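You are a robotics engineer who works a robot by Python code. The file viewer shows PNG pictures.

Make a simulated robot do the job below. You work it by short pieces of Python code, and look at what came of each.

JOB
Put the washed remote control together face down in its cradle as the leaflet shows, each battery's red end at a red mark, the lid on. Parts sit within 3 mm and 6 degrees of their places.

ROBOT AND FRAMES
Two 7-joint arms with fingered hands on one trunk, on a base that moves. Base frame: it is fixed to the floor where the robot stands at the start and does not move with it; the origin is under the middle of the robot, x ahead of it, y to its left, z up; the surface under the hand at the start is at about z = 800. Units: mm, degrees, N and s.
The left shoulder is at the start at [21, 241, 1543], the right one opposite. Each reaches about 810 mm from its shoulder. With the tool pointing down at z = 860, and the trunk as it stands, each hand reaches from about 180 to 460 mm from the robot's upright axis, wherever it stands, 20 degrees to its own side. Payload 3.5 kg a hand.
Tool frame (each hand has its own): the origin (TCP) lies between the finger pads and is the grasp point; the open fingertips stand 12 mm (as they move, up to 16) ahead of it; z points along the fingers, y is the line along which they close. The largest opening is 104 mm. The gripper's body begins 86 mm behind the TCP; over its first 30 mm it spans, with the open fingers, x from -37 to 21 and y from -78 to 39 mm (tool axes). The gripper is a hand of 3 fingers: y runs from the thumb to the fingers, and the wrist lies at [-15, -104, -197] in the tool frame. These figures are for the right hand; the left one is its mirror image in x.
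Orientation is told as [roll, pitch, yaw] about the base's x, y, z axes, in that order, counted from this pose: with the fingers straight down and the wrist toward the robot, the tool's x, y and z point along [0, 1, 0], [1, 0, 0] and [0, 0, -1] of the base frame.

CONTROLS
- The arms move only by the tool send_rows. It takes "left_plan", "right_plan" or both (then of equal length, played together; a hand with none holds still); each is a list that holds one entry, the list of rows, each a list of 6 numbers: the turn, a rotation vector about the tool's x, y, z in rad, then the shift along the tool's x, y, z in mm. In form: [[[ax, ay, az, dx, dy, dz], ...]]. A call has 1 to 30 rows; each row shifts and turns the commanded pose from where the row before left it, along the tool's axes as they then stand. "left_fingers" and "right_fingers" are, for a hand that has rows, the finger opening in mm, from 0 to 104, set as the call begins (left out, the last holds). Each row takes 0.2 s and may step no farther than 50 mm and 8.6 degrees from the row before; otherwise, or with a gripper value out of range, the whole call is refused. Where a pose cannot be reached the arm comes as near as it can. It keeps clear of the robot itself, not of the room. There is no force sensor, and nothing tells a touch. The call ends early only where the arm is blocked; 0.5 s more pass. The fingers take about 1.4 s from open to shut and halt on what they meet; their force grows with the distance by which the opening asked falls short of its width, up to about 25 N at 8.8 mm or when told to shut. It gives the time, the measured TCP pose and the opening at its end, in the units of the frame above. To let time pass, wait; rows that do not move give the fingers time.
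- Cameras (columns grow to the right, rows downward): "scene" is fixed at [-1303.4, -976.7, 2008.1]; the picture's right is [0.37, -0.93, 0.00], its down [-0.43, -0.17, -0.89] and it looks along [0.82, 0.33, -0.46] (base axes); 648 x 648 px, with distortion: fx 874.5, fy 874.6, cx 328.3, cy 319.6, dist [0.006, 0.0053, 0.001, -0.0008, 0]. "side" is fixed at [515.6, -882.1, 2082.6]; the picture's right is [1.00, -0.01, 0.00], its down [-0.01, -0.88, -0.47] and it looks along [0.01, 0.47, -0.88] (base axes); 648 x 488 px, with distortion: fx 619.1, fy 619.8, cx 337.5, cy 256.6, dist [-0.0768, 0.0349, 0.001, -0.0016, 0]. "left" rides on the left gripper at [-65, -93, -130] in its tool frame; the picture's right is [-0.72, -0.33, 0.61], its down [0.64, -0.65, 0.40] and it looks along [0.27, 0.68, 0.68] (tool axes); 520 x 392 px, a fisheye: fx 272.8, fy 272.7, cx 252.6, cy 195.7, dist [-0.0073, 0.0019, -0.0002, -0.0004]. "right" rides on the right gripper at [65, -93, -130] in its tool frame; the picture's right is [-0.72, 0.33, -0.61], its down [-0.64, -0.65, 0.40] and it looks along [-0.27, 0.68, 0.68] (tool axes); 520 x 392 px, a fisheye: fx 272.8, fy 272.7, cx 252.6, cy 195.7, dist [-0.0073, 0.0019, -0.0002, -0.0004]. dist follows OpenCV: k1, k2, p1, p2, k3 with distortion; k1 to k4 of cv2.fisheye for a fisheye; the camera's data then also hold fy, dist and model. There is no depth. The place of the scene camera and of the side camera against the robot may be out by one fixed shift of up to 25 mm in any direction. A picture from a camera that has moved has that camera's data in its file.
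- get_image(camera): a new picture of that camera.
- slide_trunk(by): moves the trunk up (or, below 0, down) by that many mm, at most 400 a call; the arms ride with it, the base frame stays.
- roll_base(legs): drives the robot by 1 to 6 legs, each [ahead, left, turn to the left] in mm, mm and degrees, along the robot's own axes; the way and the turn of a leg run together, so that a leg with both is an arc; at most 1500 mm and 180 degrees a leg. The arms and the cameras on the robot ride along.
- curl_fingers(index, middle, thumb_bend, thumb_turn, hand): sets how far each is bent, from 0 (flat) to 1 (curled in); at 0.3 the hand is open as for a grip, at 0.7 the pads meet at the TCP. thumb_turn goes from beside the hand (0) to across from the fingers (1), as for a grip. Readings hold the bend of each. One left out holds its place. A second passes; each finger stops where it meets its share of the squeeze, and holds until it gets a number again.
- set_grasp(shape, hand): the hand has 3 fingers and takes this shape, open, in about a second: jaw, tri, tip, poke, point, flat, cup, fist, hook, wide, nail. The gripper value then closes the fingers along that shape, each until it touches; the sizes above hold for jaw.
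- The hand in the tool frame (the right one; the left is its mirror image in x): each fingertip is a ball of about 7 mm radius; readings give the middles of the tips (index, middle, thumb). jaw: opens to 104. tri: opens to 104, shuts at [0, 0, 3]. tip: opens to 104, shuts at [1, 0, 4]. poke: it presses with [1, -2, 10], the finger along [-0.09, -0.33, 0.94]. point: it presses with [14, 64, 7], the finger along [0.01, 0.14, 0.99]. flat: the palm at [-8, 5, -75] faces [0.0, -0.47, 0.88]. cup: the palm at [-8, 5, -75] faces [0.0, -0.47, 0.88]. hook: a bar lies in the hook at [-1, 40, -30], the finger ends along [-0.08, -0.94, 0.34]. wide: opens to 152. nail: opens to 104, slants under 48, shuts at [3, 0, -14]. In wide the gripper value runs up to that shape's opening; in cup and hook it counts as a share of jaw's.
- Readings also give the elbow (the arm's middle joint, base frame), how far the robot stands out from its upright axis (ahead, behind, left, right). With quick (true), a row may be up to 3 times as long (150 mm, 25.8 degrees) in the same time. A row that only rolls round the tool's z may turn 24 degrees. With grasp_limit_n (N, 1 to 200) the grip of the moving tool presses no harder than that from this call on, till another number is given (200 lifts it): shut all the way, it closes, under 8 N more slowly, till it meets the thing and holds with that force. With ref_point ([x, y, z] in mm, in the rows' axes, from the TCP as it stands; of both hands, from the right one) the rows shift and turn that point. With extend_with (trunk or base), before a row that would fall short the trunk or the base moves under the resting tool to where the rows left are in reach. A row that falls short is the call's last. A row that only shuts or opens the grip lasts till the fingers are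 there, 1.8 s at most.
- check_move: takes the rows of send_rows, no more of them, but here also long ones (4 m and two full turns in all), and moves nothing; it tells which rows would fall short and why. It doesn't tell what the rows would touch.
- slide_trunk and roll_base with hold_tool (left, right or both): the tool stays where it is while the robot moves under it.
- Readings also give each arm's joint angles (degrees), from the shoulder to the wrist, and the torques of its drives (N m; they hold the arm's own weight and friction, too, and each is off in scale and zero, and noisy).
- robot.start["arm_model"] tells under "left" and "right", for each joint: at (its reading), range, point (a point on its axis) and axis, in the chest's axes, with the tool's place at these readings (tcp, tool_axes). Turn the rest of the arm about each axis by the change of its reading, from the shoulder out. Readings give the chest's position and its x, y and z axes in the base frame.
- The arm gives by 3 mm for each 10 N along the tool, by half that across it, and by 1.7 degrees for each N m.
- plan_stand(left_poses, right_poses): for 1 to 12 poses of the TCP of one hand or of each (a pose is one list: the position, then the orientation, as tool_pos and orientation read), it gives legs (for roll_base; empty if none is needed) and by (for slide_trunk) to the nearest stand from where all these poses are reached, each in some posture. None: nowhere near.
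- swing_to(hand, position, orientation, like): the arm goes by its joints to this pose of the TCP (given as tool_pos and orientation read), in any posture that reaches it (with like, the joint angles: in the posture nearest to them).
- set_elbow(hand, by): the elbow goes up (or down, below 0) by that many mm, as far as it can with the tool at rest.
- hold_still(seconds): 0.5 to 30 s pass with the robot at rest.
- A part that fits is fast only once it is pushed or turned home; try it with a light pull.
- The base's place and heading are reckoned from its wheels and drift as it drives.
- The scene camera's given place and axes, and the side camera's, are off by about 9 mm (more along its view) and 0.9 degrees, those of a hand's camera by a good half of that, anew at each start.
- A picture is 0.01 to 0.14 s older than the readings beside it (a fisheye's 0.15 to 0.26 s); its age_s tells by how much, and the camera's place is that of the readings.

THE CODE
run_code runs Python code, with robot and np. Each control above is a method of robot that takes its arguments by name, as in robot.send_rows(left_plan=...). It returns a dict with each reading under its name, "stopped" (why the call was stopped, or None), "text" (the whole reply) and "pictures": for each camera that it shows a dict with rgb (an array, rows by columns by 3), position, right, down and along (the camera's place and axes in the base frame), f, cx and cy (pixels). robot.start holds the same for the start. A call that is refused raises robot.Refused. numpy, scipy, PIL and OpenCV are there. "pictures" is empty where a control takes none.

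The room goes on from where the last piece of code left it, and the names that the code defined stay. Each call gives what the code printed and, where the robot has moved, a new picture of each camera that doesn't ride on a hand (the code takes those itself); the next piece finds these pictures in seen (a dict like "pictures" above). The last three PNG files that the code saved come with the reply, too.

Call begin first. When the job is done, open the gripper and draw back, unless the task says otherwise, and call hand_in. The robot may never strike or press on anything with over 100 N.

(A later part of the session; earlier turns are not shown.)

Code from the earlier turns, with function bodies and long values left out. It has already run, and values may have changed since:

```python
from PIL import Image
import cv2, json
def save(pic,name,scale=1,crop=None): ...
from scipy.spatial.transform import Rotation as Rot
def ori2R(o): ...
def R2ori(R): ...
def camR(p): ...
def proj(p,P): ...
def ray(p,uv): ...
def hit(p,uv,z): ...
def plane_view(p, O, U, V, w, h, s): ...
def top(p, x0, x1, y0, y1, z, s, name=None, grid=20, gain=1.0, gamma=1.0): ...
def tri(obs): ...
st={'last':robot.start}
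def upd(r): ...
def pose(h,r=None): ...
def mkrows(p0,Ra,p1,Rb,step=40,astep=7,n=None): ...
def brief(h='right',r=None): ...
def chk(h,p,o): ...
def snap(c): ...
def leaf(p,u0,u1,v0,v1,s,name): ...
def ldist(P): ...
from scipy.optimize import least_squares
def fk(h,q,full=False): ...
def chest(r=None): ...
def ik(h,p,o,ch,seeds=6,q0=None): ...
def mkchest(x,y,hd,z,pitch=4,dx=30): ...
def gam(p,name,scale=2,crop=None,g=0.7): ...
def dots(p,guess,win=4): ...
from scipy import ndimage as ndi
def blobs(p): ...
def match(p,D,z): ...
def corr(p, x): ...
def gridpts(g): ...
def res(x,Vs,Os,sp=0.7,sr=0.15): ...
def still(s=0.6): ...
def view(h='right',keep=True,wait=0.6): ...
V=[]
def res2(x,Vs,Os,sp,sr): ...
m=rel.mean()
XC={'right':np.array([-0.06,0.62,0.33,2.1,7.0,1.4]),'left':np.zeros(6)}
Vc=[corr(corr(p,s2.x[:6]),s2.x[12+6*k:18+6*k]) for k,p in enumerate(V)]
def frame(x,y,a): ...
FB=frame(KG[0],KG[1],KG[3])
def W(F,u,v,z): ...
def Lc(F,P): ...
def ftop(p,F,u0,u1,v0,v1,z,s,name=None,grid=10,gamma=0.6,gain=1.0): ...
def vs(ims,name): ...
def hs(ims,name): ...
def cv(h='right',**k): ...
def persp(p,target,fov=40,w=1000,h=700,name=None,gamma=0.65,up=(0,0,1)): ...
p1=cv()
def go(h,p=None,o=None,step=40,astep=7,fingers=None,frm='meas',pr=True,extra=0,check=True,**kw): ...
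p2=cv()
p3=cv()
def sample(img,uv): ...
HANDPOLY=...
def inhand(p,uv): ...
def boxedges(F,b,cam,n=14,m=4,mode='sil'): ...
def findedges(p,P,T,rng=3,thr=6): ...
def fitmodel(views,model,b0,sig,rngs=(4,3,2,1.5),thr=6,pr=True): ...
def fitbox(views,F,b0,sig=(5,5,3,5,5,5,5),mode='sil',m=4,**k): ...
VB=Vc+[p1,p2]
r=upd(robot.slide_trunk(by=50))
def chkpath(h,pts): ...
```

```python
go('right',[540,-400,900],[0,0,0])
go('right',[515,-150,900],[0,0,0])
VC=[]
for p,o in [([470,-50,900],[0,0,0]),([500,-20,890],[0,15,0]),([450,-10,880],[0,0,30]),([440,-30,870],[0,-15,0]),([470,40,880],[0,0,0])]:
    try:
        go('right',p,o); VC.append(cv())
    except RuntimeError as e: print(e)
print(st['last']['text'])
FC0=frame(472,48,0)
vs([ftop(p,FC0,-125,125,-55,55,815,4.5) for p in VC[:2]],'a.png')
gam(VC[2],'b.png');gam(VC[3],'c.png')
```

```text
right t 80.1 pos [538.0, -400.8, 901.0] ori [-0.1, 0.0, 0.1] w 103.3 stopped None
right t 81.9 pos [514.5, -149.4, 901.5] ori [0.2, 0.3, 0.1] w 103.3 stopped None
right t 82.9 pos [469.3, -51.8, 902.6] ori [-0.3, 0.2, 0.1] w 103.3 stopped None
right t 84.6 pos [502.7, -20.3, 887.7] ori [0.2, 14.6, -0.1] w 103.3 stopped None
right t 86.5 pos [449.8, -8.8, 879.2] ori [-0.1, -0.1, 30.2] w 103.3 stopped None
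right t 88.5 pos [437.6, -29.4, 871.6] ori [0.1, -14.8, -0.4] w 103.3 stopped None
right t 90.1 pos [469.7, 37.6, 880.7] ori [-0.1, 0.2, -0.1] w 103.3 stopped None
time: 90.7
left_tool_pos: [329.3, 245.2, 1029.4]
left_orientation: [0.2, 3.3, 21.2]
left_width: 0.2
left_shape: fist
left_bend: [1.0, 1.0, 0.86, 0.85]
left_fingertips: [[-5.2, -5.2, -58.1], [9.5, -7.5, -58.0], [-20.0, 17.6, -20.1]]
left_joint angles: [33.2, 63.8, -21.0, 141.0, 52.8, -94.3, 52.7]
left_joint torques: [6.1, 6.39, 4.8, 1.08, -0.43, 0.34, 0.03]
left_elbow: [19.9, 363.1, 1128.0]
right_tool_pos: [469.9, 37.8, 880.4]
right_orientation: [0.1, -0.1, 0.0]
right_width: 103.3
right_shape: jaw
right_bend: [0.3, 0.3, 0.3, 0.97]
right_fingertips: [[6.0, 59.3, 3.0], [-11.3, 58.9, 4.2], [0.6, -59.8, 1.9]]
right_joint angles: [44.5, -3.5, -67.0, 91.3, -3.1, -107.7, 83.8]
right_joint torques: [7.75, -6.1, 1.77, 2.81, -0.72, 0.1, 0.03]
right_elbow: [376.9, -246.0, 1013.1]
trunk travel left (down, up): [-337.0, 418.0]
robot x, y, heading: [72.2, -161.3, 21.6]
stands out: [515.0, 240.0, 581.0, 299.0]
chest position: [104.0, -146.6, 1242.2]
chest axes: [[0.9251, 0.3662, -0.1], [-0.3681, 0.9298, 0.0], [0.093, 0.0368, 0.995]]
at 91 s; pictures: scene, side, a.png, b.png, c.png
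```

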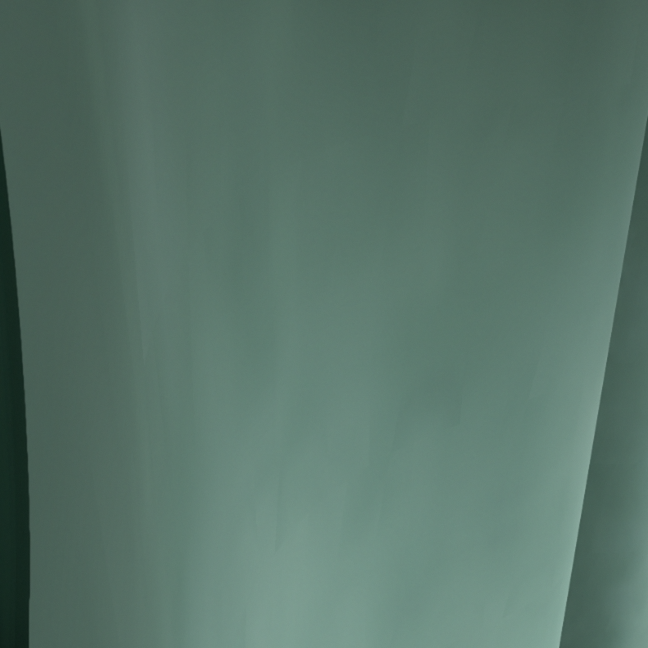

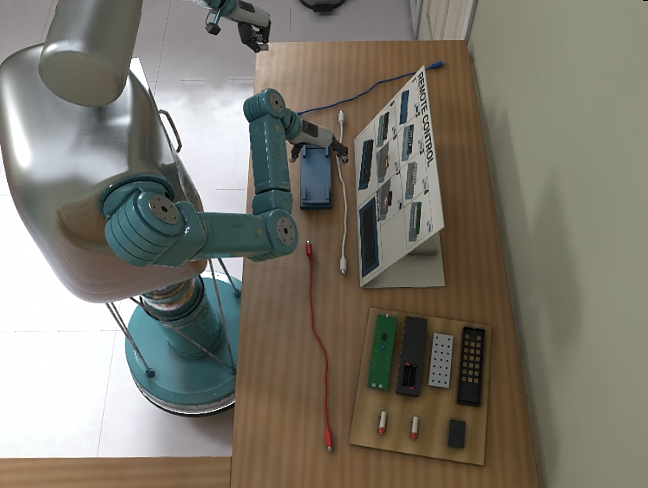

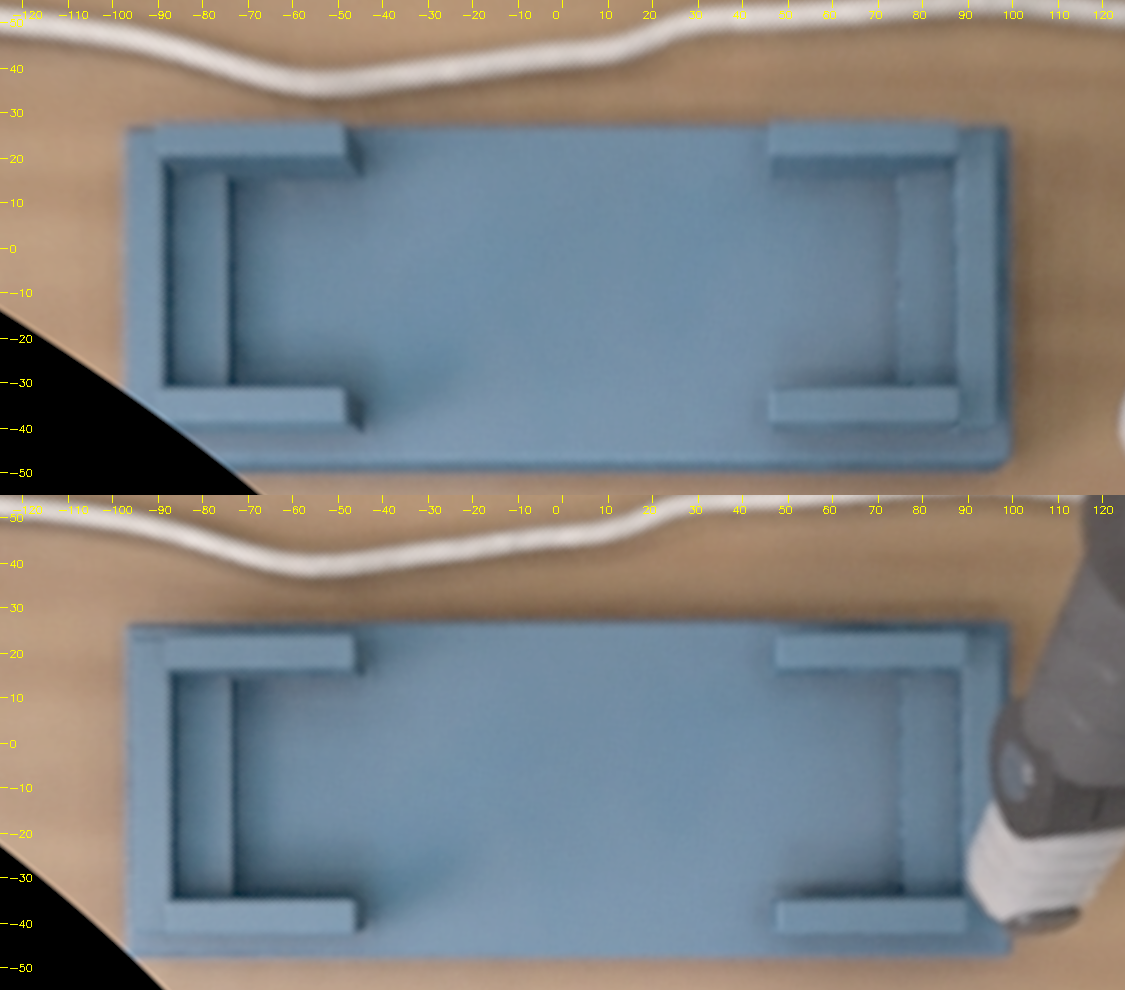

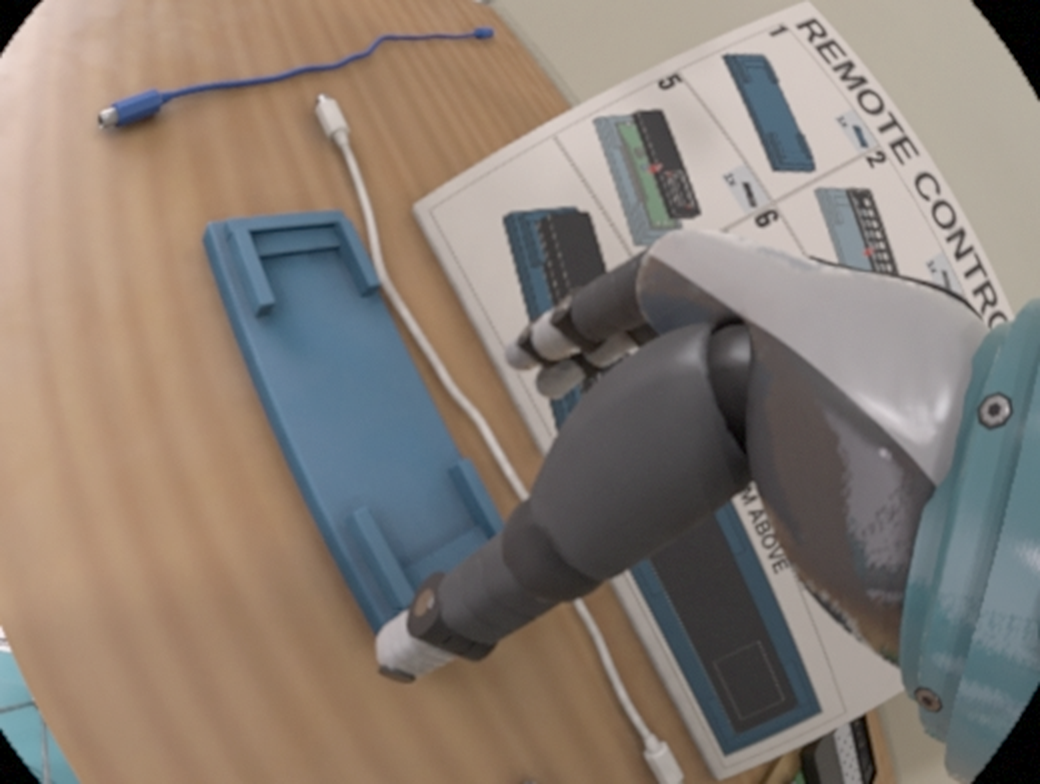

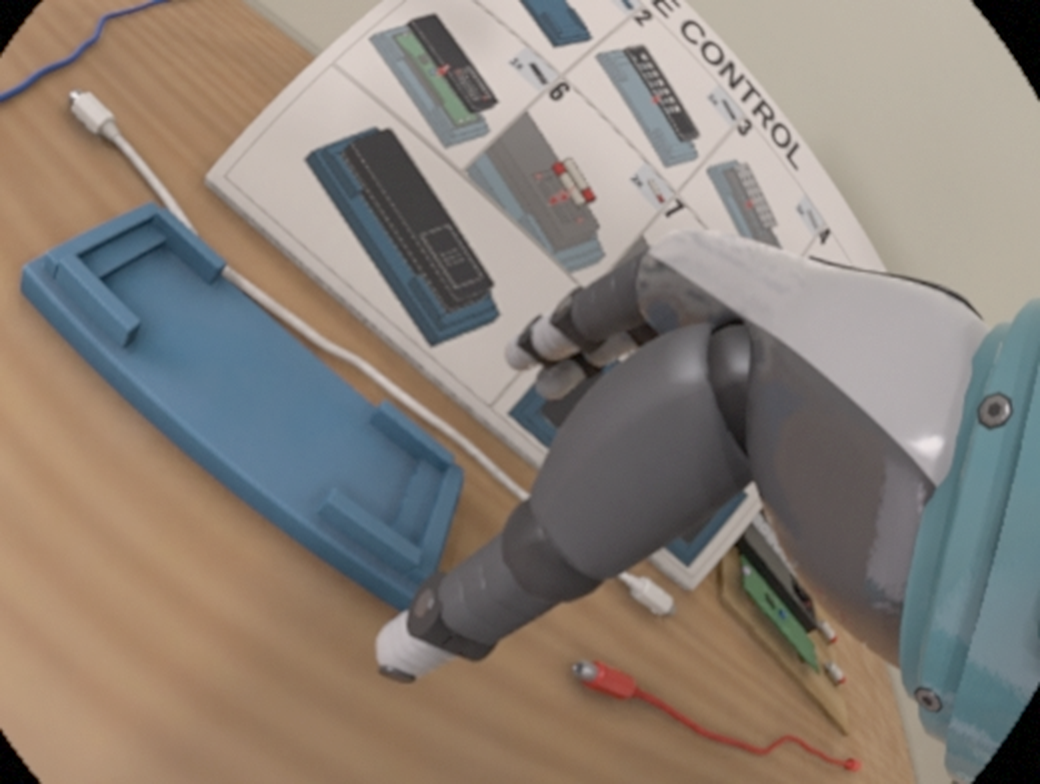

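```python
def segs(F,b3,S,step=6):
    u,v,a=b3;a=np.radians(a)
    eu=F[1]*np.cos(a)+F[2]*np.sin(a);ev=-F[1]*np.sin(a)+F[2]*np.cos(a);c=W(F,u,v,0)
    M=np.array([eu,ev,[0,0,1.]]);P=[];T=[]
    for A,B,n in S:
        A=np.array(A,float);B=np.array(B,float);t=(B-A)/np.linalg.norm(B-A)
        for s in np.linspace(0,1,n):P.append(c+(A+(B-A)*s)@M);T.append(t@M)
    return np.array(P),np.array(T)
def cradle_model(b,p,F=None):
    F=F or FC0
    u,v,a,Lb,Wb,z0,z1,zt,Lp,Wp,ue,zl,ul,th=b
    cam=Lc(F,p['position'])-[u,v,0];S=[]
    for s in (1,-1):
        S.append(((-40,s*Wb/2,z1),(40,s*Wb/2,z1),8))
        if s*cam[1]>Wb/2+30:S.append(((-85,s*Wb/2,z0),(85,s*Wb/2,z0),12))
        if s*cam[0]>Lb/2-60:S.append(((s*Lb/2,-30,z1),(s*Lb/2,30,z1),6))
        S.append(((s*Lp/2,-20,zt),(s*Lp/2,20,zt),8))
        S.append(((s*ul,-10,zl),(s*ul,18,zl),5))
        for t in (1,-1):
            S.append(((s*50,t*Wp/2,zt),(s*80,t*Wp/2,zt),8))
            if t==-1:S.append(((s*50,t*(Wp/2+th),zt),(s*80,t*(Wp/2+th),zt),6))
            S.append(((s*ue,t*(Wp/2+2),zt),(s*ue,t*(Wp/2+6),zt),2))
    return segs(F,(u,v,a),S)
bc=fitmodel(VC,cradle_model,[1.5,-9.5,0,196,74,800,812,822,171,49,45,816,74,8],[5,5,3,5,5,5,5,5,5,5,5,3,5,1],rngs=(3,2,2,1.5,1.5),thr=2)
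def overlay(p,P,crop=None,scale=4,g=0.65,col=(255,255,0)):
    im=(255*(np.asarray(p['rgb'])/255.)**g).astype(np.uint8)
    im=cv2.resize(im,None,fx=scale,fy=scale,interpolation=cv2.INTER_CUBIC)
    for u,v in proj(p,P): cv2.circle(im,(int(round((u+.5)*scale-.5)),int(round((v+.5)*scale-.5))),1,col,-1)
    if crop: im=im[crop[1]*scale:crop[3]*scale,crop[0]*scale:crop[2]*scale]
    return im
vs([overlay(VC[3],cradle_model(bc,VC[3])[0],(0,90,260,320))],'a.png')
vs([overlay(VC[0],cradle_model(bc,VC[0])[0],(0,90,260,340))],'b.png')
for k in range(5): fitmodel([VC[k]],cradle_model,bc,[5,5,3]+[0.001]*11,rngs=(2,1.5),thr=2)
```

```text
Traceback (most recent call last):
  File "code24", line 25, in <module>
    bc=fitmodel(VC,cradle_model,[1.5,-9.5,0,196,74,800,812,822,171,49,45,816,74,8],[5,5,3,5,5,5,5,5,5,5,5,3,5,1],rngs=(3,2,2,1.5,1.5),thr=2)
  File "code20", line 38, in fitmodel
    s=least_squares(f,b,loss='cauchy');b=s.x
  File "code20", line 36, in f
    o.append((((proj(p,model(x,p)[0])-e)*n).sum(1)/0.3)[ok])
                ~~~~~~~~~~~~~~~~~~~~~^~
ValueError: operands could not be broadcast together with shapes (106,2) (112,2)
at 91 s; pictures: none, as the robot has not moved
```

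```python
def cradle_model(b,p,F=None):
    F=F or FC0
    u,v,a,Lb,Wb,z0,z1,zt,Lp,Wp,ue,zl,ul,th=b
    cam=Lc(F,p['position'])-[1.5,-9.5,0];S=[]
    for s in (1,-1):
        S.append(((-40,s*Wb/2,z1),(40,s*Wb/2,z1),8))
        if s*cam[1]>70:S.append(((-85,s*Wb/2,z0),(85,s*Wb/2,z0),12))
        if s*cam[0]>40:S.append(((s*Lb/2,-30,z1),(s*Lb/2,30,z1),6))
        S.append(((s*Lp/2,-20,zt),(s*Lp/2,20,zt),8))
        S.append(((s*ul,-10,zl),(s*ul,18,zl),5))
        for t in (1,-1):
            S.append(((s*50,t*Wp/2,zt),(s*80,t*Wp/2,zt),8))
            if t==-1:S.append(((s*50,t*(Wp/2+th),zt),(s*80,t*(Wp/2+th),zt),6))
            S.append(((s*ue,t*(Wp/2+2),zt),(s*ue,t*(Wp/2+6),zt),2))
    return segs(F,(u,v,a),S)
bc=fitmodel(VC,cradle_model,[1.5,-9.5,0,196,74,800,812,822,171,49,45,816,74,8],[5,5,3,5,5,5,5,5,5,5,5,3,5,1],rngs=(3,2,2,1.5,1.5),thr=2)
def overlay(p,P,crop=None,scale=4,g=0.65,col=(255,255,0)):
    im=(255*(np.asarray(p['rgb'])/255.)**g).astype(np.uint8)
    im=cv2.resize(im,None,fx=scale,fy=scale,interpolation=cv2.INTER_CUBIC)
    for u,v in proj(p,P): cv2.circle(im,(int(round((u+.5)*scale-.5)),int(round((v+.5)*scale-.5))),1,col,-1)
    if crop: im=im[crop[1]*scale:crop[3]*scale,crop[0]*scale:crop[2]*scale]
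    return im
vs([overlay(VC[3],cradle_model(bc,VC[3])[0],(0,90,260,320))],'a.png')
vs([overlay(VC[0],cradle_model(bc,VC[0])[0],(0,90,260,340))],'b.png')
for k in range(5): fitmodel([VC[k]],cradle_model,bc,[5,5,3]+[0.001]*11,rngs=(2,1.5),thr=2)
```

```text
[  1.06  -9.97   0.08 193.95  74.85 801.82 813.75 824.97 168.42  49.31  45.21 820.48  72.8    7.03] n 429 med 0.21
[  1.03  -9.73   0.05 193.95  74.85 801.82 813.75 824.97 168.42  49.31  45.21 820.48  72.8    7.03] n 104 med 0.11
[  0.99 -10.21   0.11 193.95  74.85 801.82 813.75 824.97 168.42  49.31  45.21 820.48  72.8    7.03] n 88 med 0.13
[  1.24  -9.77   0.07 193.95  74.85 801.82 813.75 824.97 168.42  49.31  45.21 820.48  72.8    7.03] n 89 med 0.11
[  1.28 -10.22   0.1  193.95  74.85 801.82 813.75 824.97 168.42  49.31  45.21 820.48  72.8    7.03] n 89 med 0.12
[  0.93 -10.01   0.08 193.95  74.85 801.82 813.75 824.97 168.42  49.31  45.21 820.48  72.8    7.03] n 60 med 0.09
at 91 s; pictures: a.png, b.png
```

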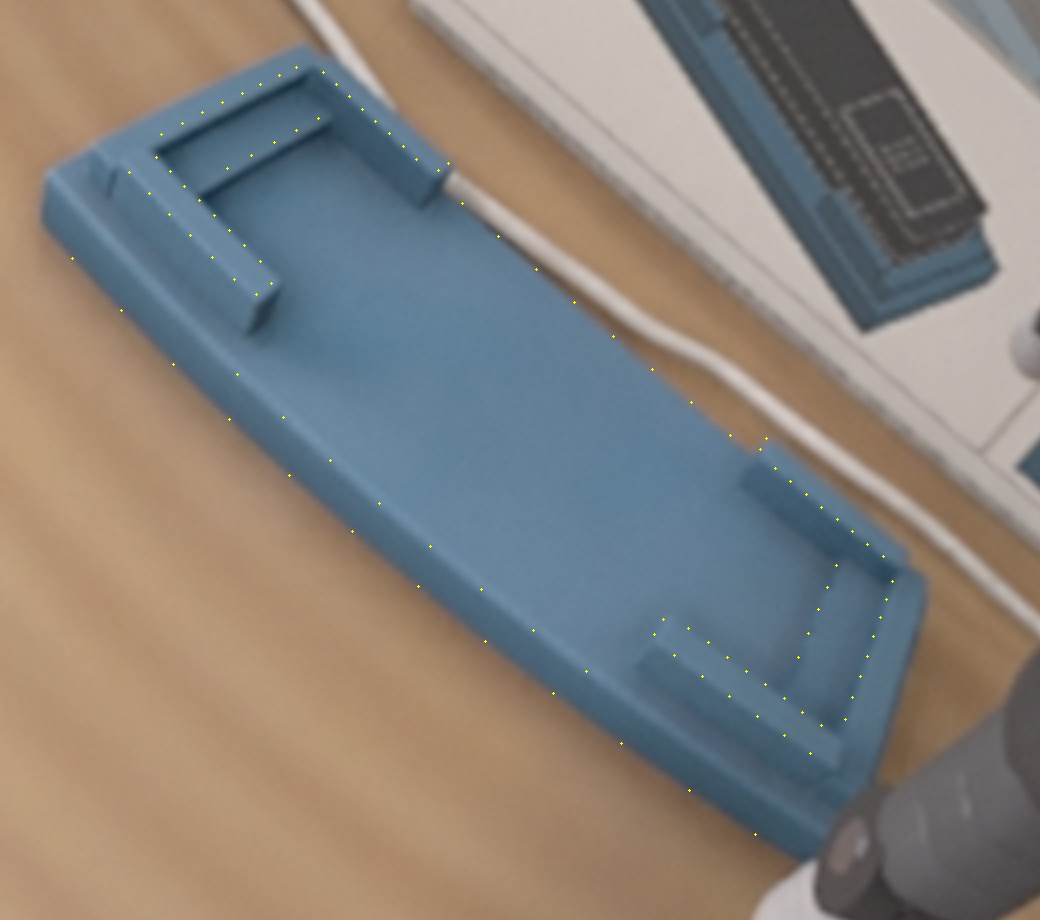

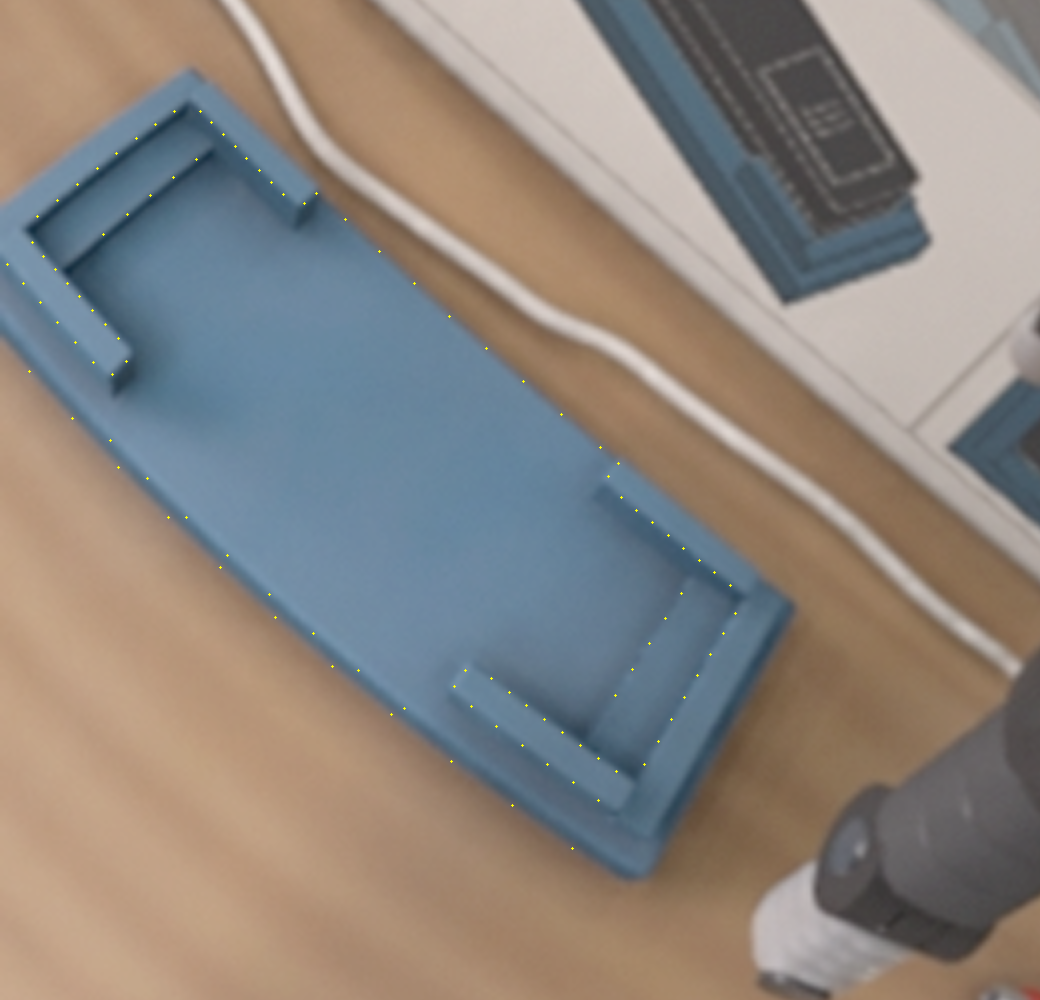

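```python
def cradle_model(b,p,F=None):
    F=F or FC0
    u,v,a,Lb,Wb,z0,z1,zt,Lp,Wp,ue,zl,ul,th,ze=b
    cam=Lc(F,p.get('pos0',p['position']))-[1.5,-9.5,0];S=[]
    for s in (1,-1):
        S.append(((-40,s*Wb/2,z1),(40,s*Wb/2,z1),8))
        if s*cam[1]>70:S.append(((-85,s*Wb/2,z0),(85,s*Wb/2,z0),12))
        if s*cam[0]>40:S.append(((s*Lb/2,-30,z1),(s*Lb/2,30,z1),6))
        if s*cam[0]>130:S.append(((s*Lb/2,-30,z0),(s*Lb/2,30,z0),8))
        S.append(((s*Lp/2,-20,ze),(s*Lp/2,20,ze),8))
        S.append(((s*ul,-10,zl),(s*ul,18,zl),5))
        for t in (1,-1):
            S.append(((s*50,t*Wp/2,zt),(s*80,t*Wp/2,zt),8))
            if t==-1:S.append(((s*50,t*(Wp/2+th),zt),(s*80,t*(Wp/2+th),zt),6))
            S.append(((s*ue,t*(Wp/2+2),zt),(s*ue,t*(Wp/2+6),zt),2))
    return segs(F,(u,v,a),S)
bc=fitmodel(VC,cradle_model,[1.06,-10,0,194,75,801.8,813.7,825,171,49.3,45.2,818,74,7,822],[5,5,3,5,5,5,5,5,5,5,5,3,5,1,5],rngs=(2,1.5,1.5),thr=2)
go('right',[462,20,880],[0,0,0])
go('left',[440,250,950],[0,-30,-10])
go('left',[465,215,885],[0,-50,-25])
q=cv('left'); gam(q,'a.png'); print(q['position'],st['last']['left_joint angles'],st['last']['left_elbow'])
```

```text
[  0.86 -10.04   0.07 193.49  74.79 801.9  813.88 825.09 169.75  49.3   44.86 819.62  73.09   7.   823.22] n 426 med 0.2
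right t 91.3 pos [461.2, 22.1, 880.6] ori [0.1, -0.2, 0.0] w 103.3 stopped None
left t 93.1 pos [441.4, 252.6, 951.6] ori [0.0, -29.8, -10.0] w 0.2 stopped None
left t 94.4 pos [466.0, 212.3, 883.5] ori [0.1, -50.3, -24.8] w 0.2 stopped None
[293.9 220.1 894.4] [40.9, 58.0, -76.2, 88.5, 40.3, 31.8, 16.4] [49.0, 350.9, 1093.7]
at 95 s; pictures: scene, side, a.png
```

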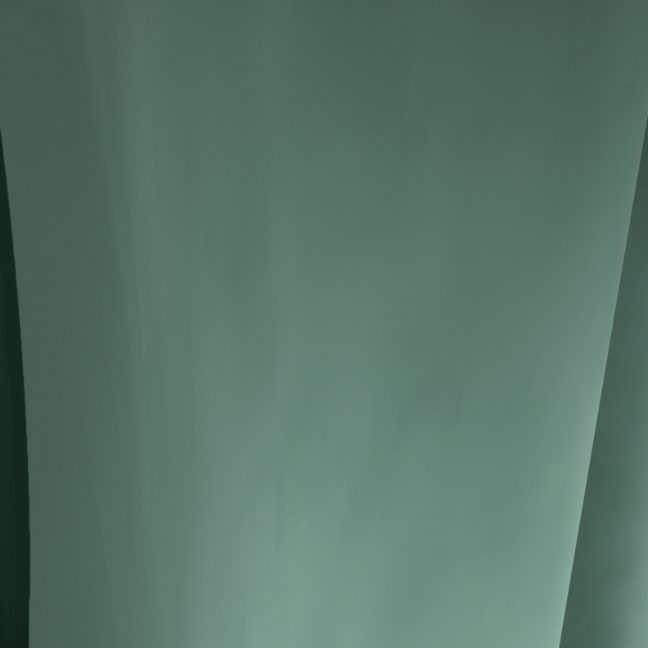

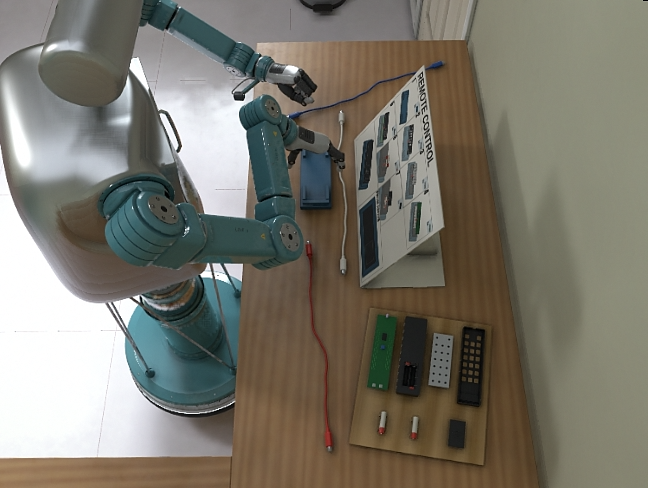

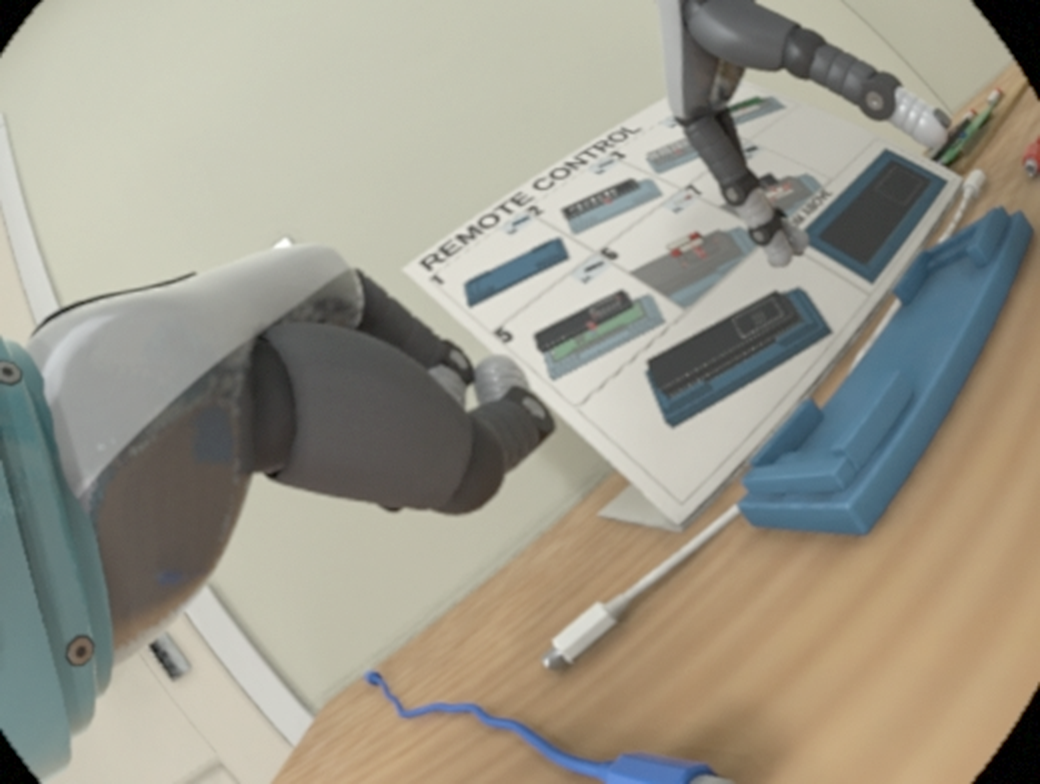

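```python
go('left',[530,205,880],[0,-48,-48])
go('right',[462,40,860],[0,0,-15])
ims=[]
def fing(w,h='right',n=1,**kw):
    return upd(robot.send_rows(**{h+'_plan':[[[0]*6]*n],h+'_fingers':w},**kw))
for shape,ws in [('jaw',(48,30,10)),('tri',(48,30,10)),('nail',(42,30,10))]:
    upd(robot.set_grasp(shape=shape,hand='right'))
    row=[]
    for w in ws:
        fing(w); q=cv('left',keep=False); r=st['last']; print(shape,w,r['right_width'],r['right_fingertips'],r['right_bend'])
        row.append(persp(q,[462,40,880],32,440,400))
    ims.append(np.hstack(row))
vs(ims,'b.png'); gam(q,'a.png'); print(q['position'])
```

```text
left t 96.2 pos [528.0, 204.3, 881.1] ori [-0.4, -48.2, -48.2] w 0.2 stopped None
right t 97.1 pos [461.2, 41.8, 860.1] ori [-0.1, 0.1, -14.8] w 103.3 stopped None
jaw 48 48.7 [[5.7, 31.1, 4.0], [-11.0, 31.0, 3.9], [-0.2, -32.3, 2.3]] [0.52, 0.51, 0.51, 1.0]
jaw 30 29.1 [[5.7, 22.2, 4.8], [-11.3, 21.9, 4.3], [0.6, -23.0, 3.5]] [0.59, 0.59, 0.59, 1.0]
jaw 10 9.7 [[6.9, 11.2, 4.2], [-11.5, 12.9, 4.3], [0.0, -13.0, 4.1]] [0.66, 0.66, 0.66, 1.0]
tri 48 47.5 [[8.8, 31.3, 3.9], [-9.5, 31.3, 3.8], [0.1, -31.9, 3.3]] [0.51, 0.51, 0.52, 1.0]
tri 30 29.5 [[9.3, 21.6, 4.2], [-8.7, 21.5, 3.7], [0.2, -22.7, 3.1]] [0.58, 0.59, 0.59, 1.0]
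tri 10 10.3 [[8.9, 12.3, 3.1], [-9.3, 12.1, 4.0], [-0.6, -12.9, 2.8]] [0.66, 0.66, 0.66, 1.0]
nail 42 41.4 [[1.4, 28.2, -13.6], [-8.4, -4.1, -46.9], [0.5, -28.3, -14.7]] [0.63, 0.93, 0.42, 1.0]
nail 30 30.5 [[1.9, 21.7, -14.3], [-8.4, -4.1, -46.9], [1.7, -22.4, -15.2]] [0.7, 0.93, 0.5, 1.0]
nail 10 11.6 [[3.4, 11.7, -14.3], [-9.2, -4.3, -46.8], [1.0, -13.6, -15.1]] [0.74, 0.93, 0.5, 1.0]
[373.8 280.3 897.5]
at 119 s; pictures: scene, side, b.png, a.png
```

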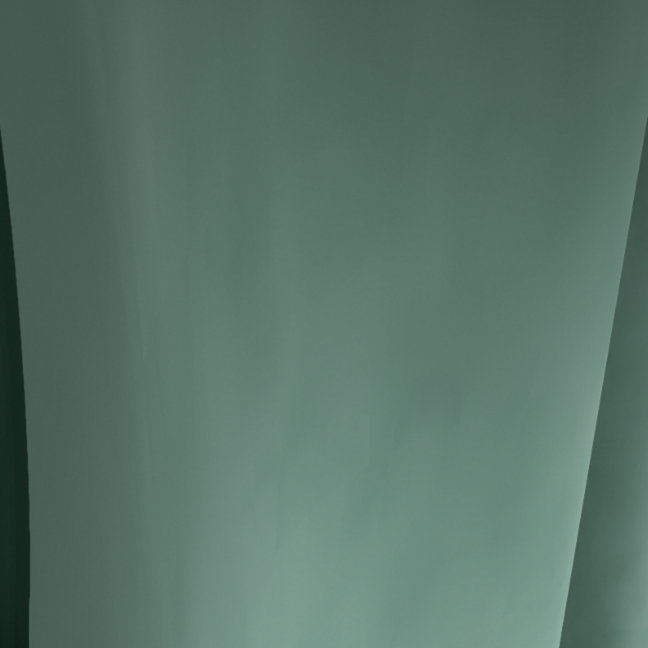

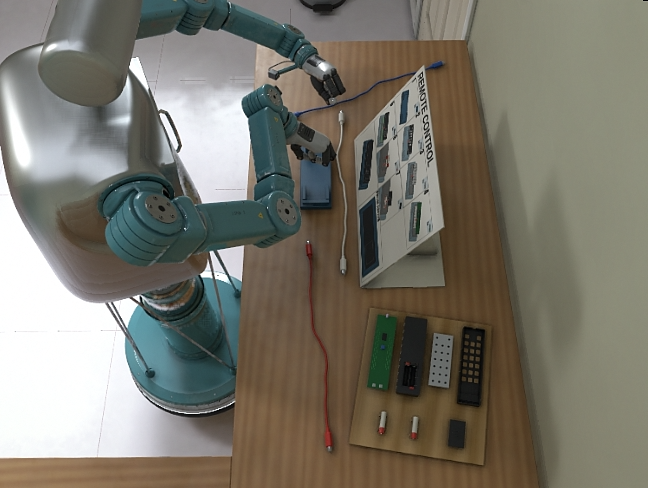

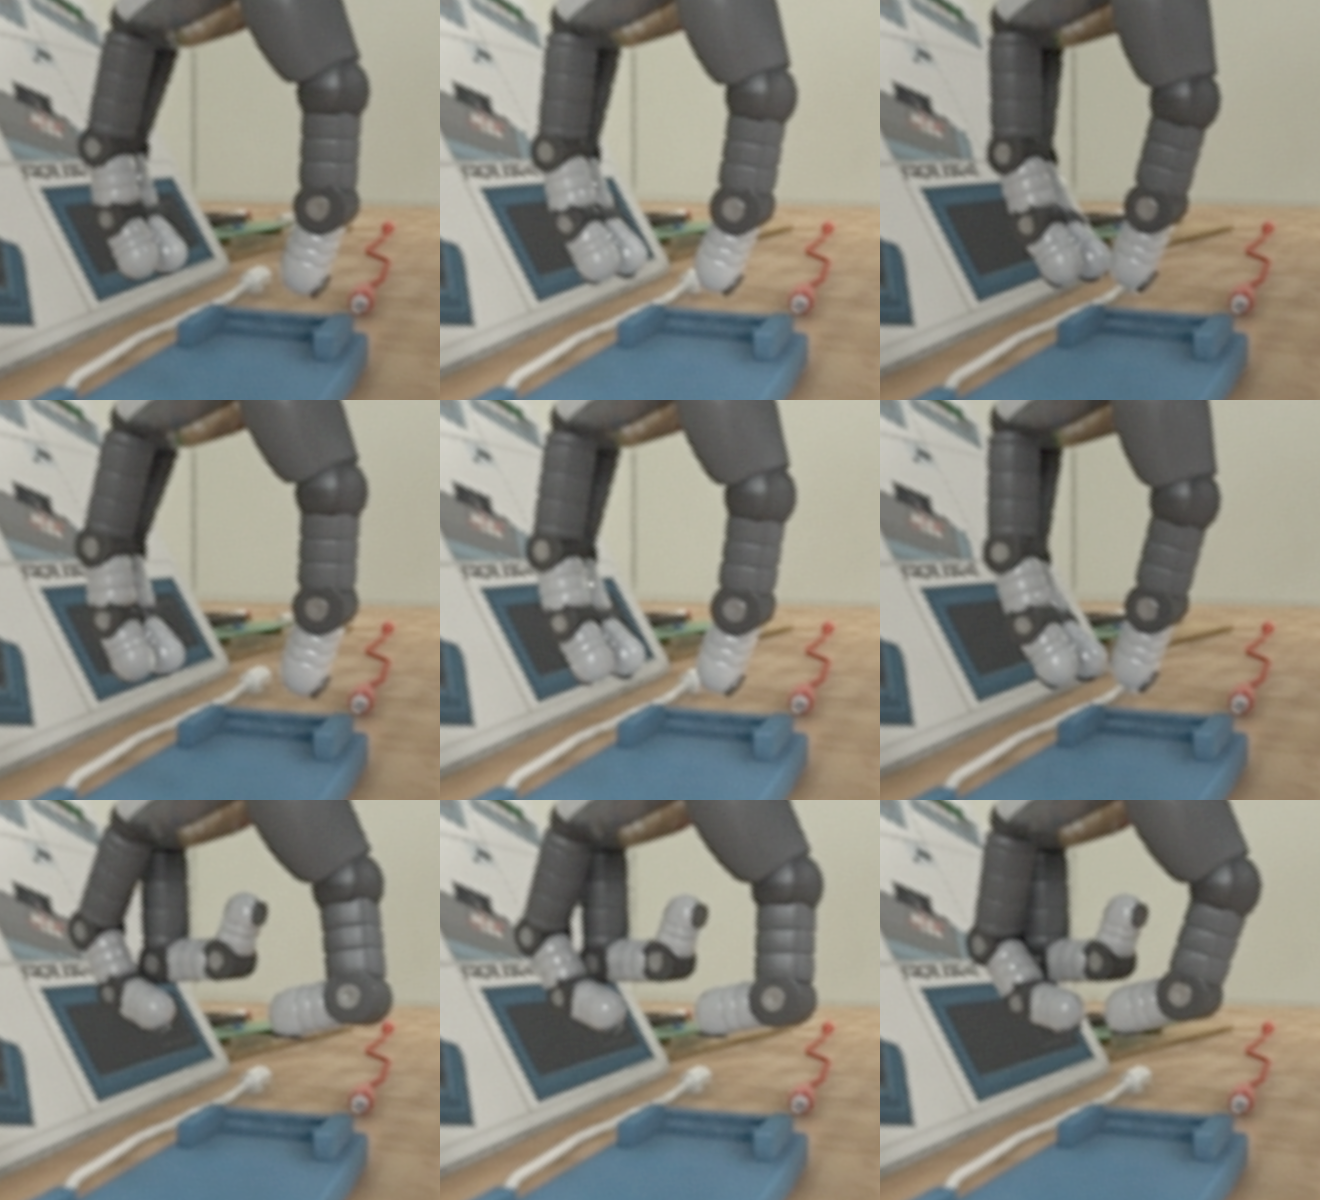

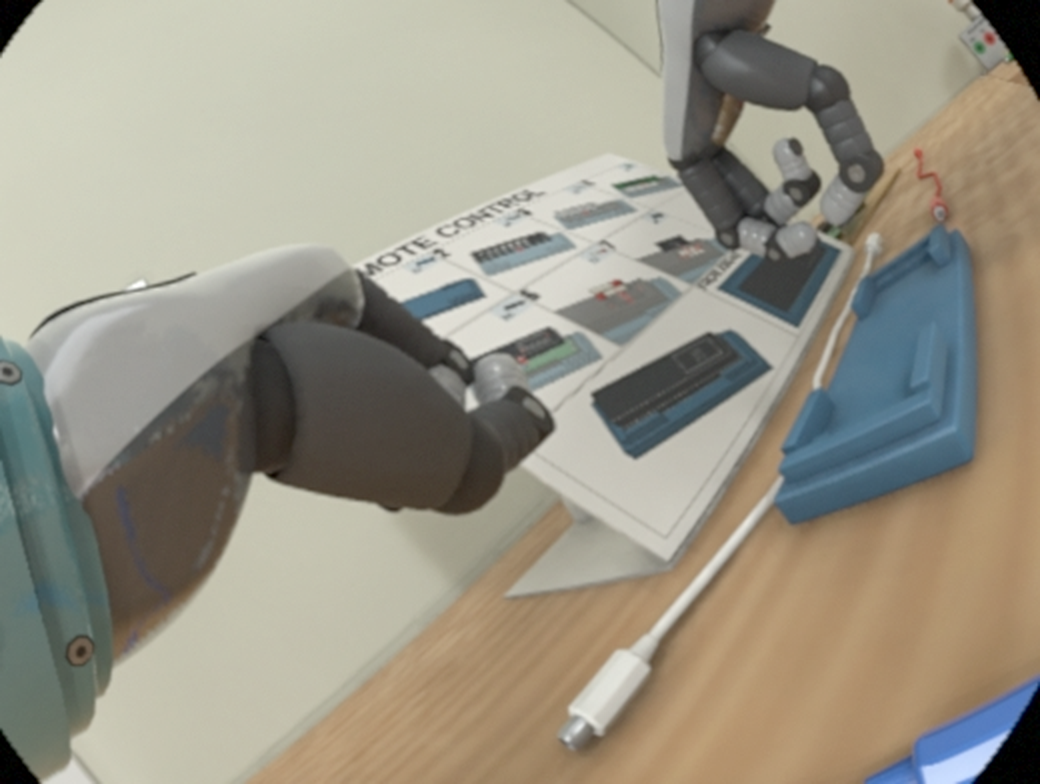

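```python
def board_model(b,p):
    v1,v0,u0,u1,z,zb=b
    S=[((-80,v1,z),(180,v1,z),25),((u0,-140,z),(u0,90,z),20),((u1,-140,z),(u1,90,z),20),((-80,v0,z),(180,v0,z),20)]
    return segs(FB,(0,0,0),S)
vs([ftop(p,FB,-110,215,-180,115,808,2.4,grid=20) for p in (Vc[1],Vc[11])],'a.png')
# texture sweep
def hp(im): 
    g=im.astype(float).mean(2); return ndi.gaussian_filter(g,1.5)-ndi.gaussian_filter(g,10)
for pa,pb,reg in [(p2,p1,(95,190,-20,15)),(p2,p3,(95,120,-150,0)),(p2,p1,(95,190,-85,-58)),(Vc[13],p1,(90,120,-60,80))]:
    sc=[]
    zs=np.arange(802,814,0.5)
    for z in zs:
        A=hp(ftop(pa,FB,*reg,z,2,grid=0));B=hp(ftop(pb,FB,*reg,z,2,grid=0))
        sc.append(np.corrcoef(A.ravel(),B.ravel())[0,1])
    print(zs[np.argmax(sc)],np.round(sc,2))
def vplane(p,F,u0,u1,v,z0,z1,s,gamma=0.6):
    im=plane_view(p,W(F,u0,v,z1),F[1],[0,0,-1],u1-u0,z1-z0,s)
    im=np.ascontiguousarray(np.clip(255*(im/255.)**gamma,0,255).astype(np.uint8))
    for z in range(int(np.ceil(z0/5))*5,int(z1)+1,5):
        j=int(round((z1-z)*s)); cv2.line(im,(0,j),(10,j),(255,255,0),1); cv2.putText(im,str(z),(12,j+4),0,0.35,(255,255,0),1)
    for u in range(int(np.ceil(u0/10))*10,int(u1)+1,10):
        i=int(round((u-u0)*s)); cv2.line(im,(i,0),(i,7),(255,255,0),1); cv2.putText(im,str(u),(i-10,18),0,0.35,(255,255,0),1)
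    return im
vs([vplane(Vc[5],FB,30,100,40.7,798,830,10),vplane(p3,FB,30,100,40.7,798,830,10),vplane(p3,FB,30,100,-86,798,830,10),vplane(p3,FB,30,100,-146.3,798,830,10)],'b.png')
```

```text
805.0 [0.82 0.83 0.85 0.86 0.86 0.87 0.87 0.87 0.87 0.87 0.86 0.85 0.84 0.83 0.82 0.81 0.81 0.8  0.79 0.79 0.78 0.77 0.76 0.75]
808.5 [0.03 0.04 0.04 0.04 0.04 0.04 0.04 0.04 0.05 0.05 0.05 0.05 0.06 0.06 0.06 0.05 0.05 0.04 0.03 0.03 0.02 0.01 0.   0.  ]
802.0 [0.29 0.29 0.29 0.29 0.28 0.28 0.28 0.28 0.28 0.28 0.28 0.27 0.27 0.27 0.26 0.26 0.26 0.25 0.25 0.25 0.24 0.24 0.24 0.24]
813.0 [0.22 0.21 0.2  0.2  0.2  0.21 0.21 0.23 0.25 0.27 0.31 0.35 0.4  0.45 0.51 0.57 0.63 0.67 0.71 0.74 0.76 0.77 0.78 0.77]
at 119 s; pictures: a.png, b.png
```

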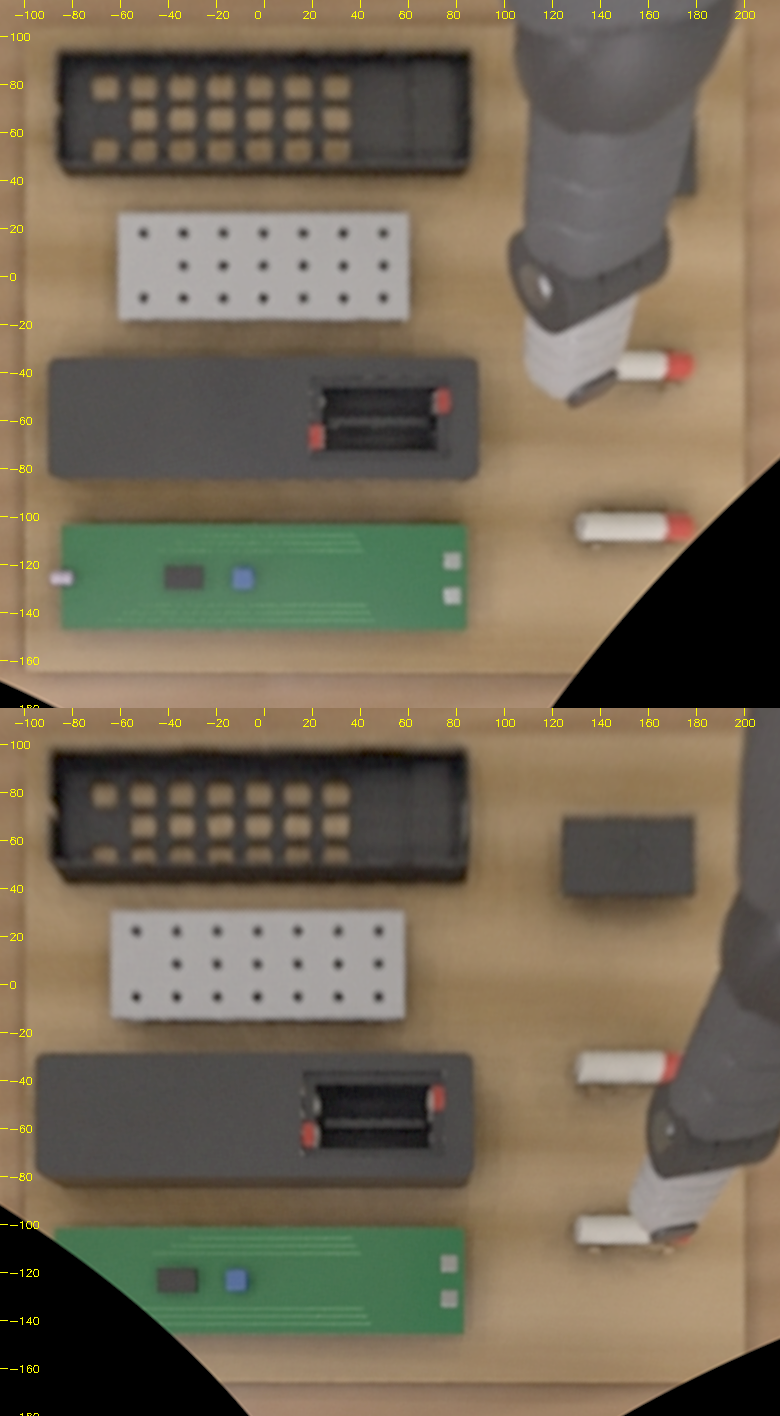

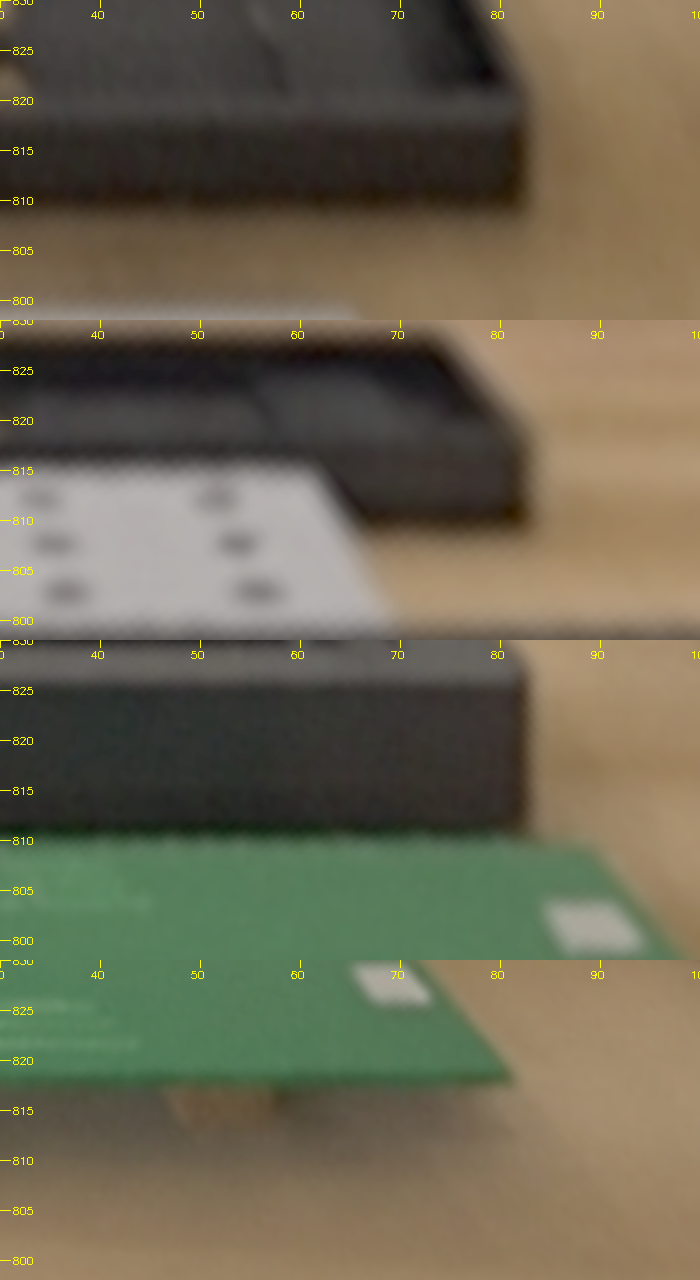

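```python
def circ(p,C,r,n=60):
    a=C-p['position'];d=np.linalg.norm(a);a/=d;e1=np.cross(a,[0,0,1.]);e1/=np.linalg.norm(e1);e2=np.cross(a,e1)
    t=np.linspace(0,2*np.pi,n,endpoint=False);return C+r*(np.outer(np.cos(t),e1)+np.outer(np.sin(t),e2))
MOUNT_R=m.as_matrix() if hasattr(m,'as_matrix') else None
allr=[p for p in V if p['hand']=='right']
off=np.mean([p['tool'][1].T@(p['position']-p['tool'][0]) for p in allr],0)
MR=Rot.from_matrix([p['tool'][1].T@camR(p).T for p in allr]).mean().as_matrix()
print(off,len(allr))
def toolcam(p):
    # the corrected right camera in the tool frame
    q=dict(p);q['position']=off.copy();q['right'],q['down'],q['along']=MR.T
    return corr(q,XC['right'])
def toolpose(p):
    # tool pose that goes with a corrected camera pose
    t=toolcam(p);Rt=camR(p).T@camR(t);return p['position']-Rt@t['position'],Rt
upd(robot.set_grasp(shape='tri',hand='right'))
go('right',[462,47,860],[0,0,0])
ims=[]
for w in (54,44,14):
    fing(w);p=cv(keep=False);tips=np.mean([still(0.5)['right_fingertips'] for i in range(1)],0);print(st['last']['right_width'],tips)
    t=toolcam(p)
    ims.append(overlay(t,np.vstack([circ(t,tips[0],7.3),circ(t,tips[1],7.3),circ(t,tips[2],8.2)]),(180,170,300,320),4,g=0.8))
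hs(ims,'a.png')
ql=cv('left'); ql['mask']=np.array([(0,150),(170,115),(280,190),(280,230),(230,265),(100,330),(0,392)])
def fitcam(p,PT,x0=np.zeros(6),sig=(0.7,0.7,0.7,6,6,6),rngs=(6,4,3,2,1.5),thr=2,pr=True):
    P,T=PT;x=np.array(x0,float)
    for rng in rngs:
        e,n,ok=findedges(corr(p,x),P,T,rng,thr)
        s=least_squares(lambda y:np.r_[y/np.array(sig),(((proj(corr(p,y),P)-e)*n).sum(1)/0.3)[ok]],x,loss='cauchy');x=s.x
    if pr:print('cam',x,'n',ok.sum(),'med',np.round(np.median(np.abs(s.fun[6:]))*0.3,2))
    return corr(p,x),x
Image.fromarray(overlay(ql,cradle_model(bc,ql)[0],(330,60,520,290))).save('b.png')
```

```text
[  66.14  -93.62 -129.83] 22
right t 121.4 pos [461.4, 46.7, 858.2] ori [0.0, 0.1, 0.1] w 103.9 stopped None
53.2 [[  9.3  33.7   4.8]
 [ -8.6  34.    4.1]
 [ -0.5 -35.    2.9]]
43.2 [[  8.1  28.8   3.6]
 [ -9.4  28.5   4.2]
 [ -0.1 -29.7   3.3]]
13.7 [[  7.7  13.3   4.3]
 [ -9.   13.9   3.5]
 [  0.2 -15.1   2.5]]
at 130 s; pictures: scene, side, a.png, b.png
```

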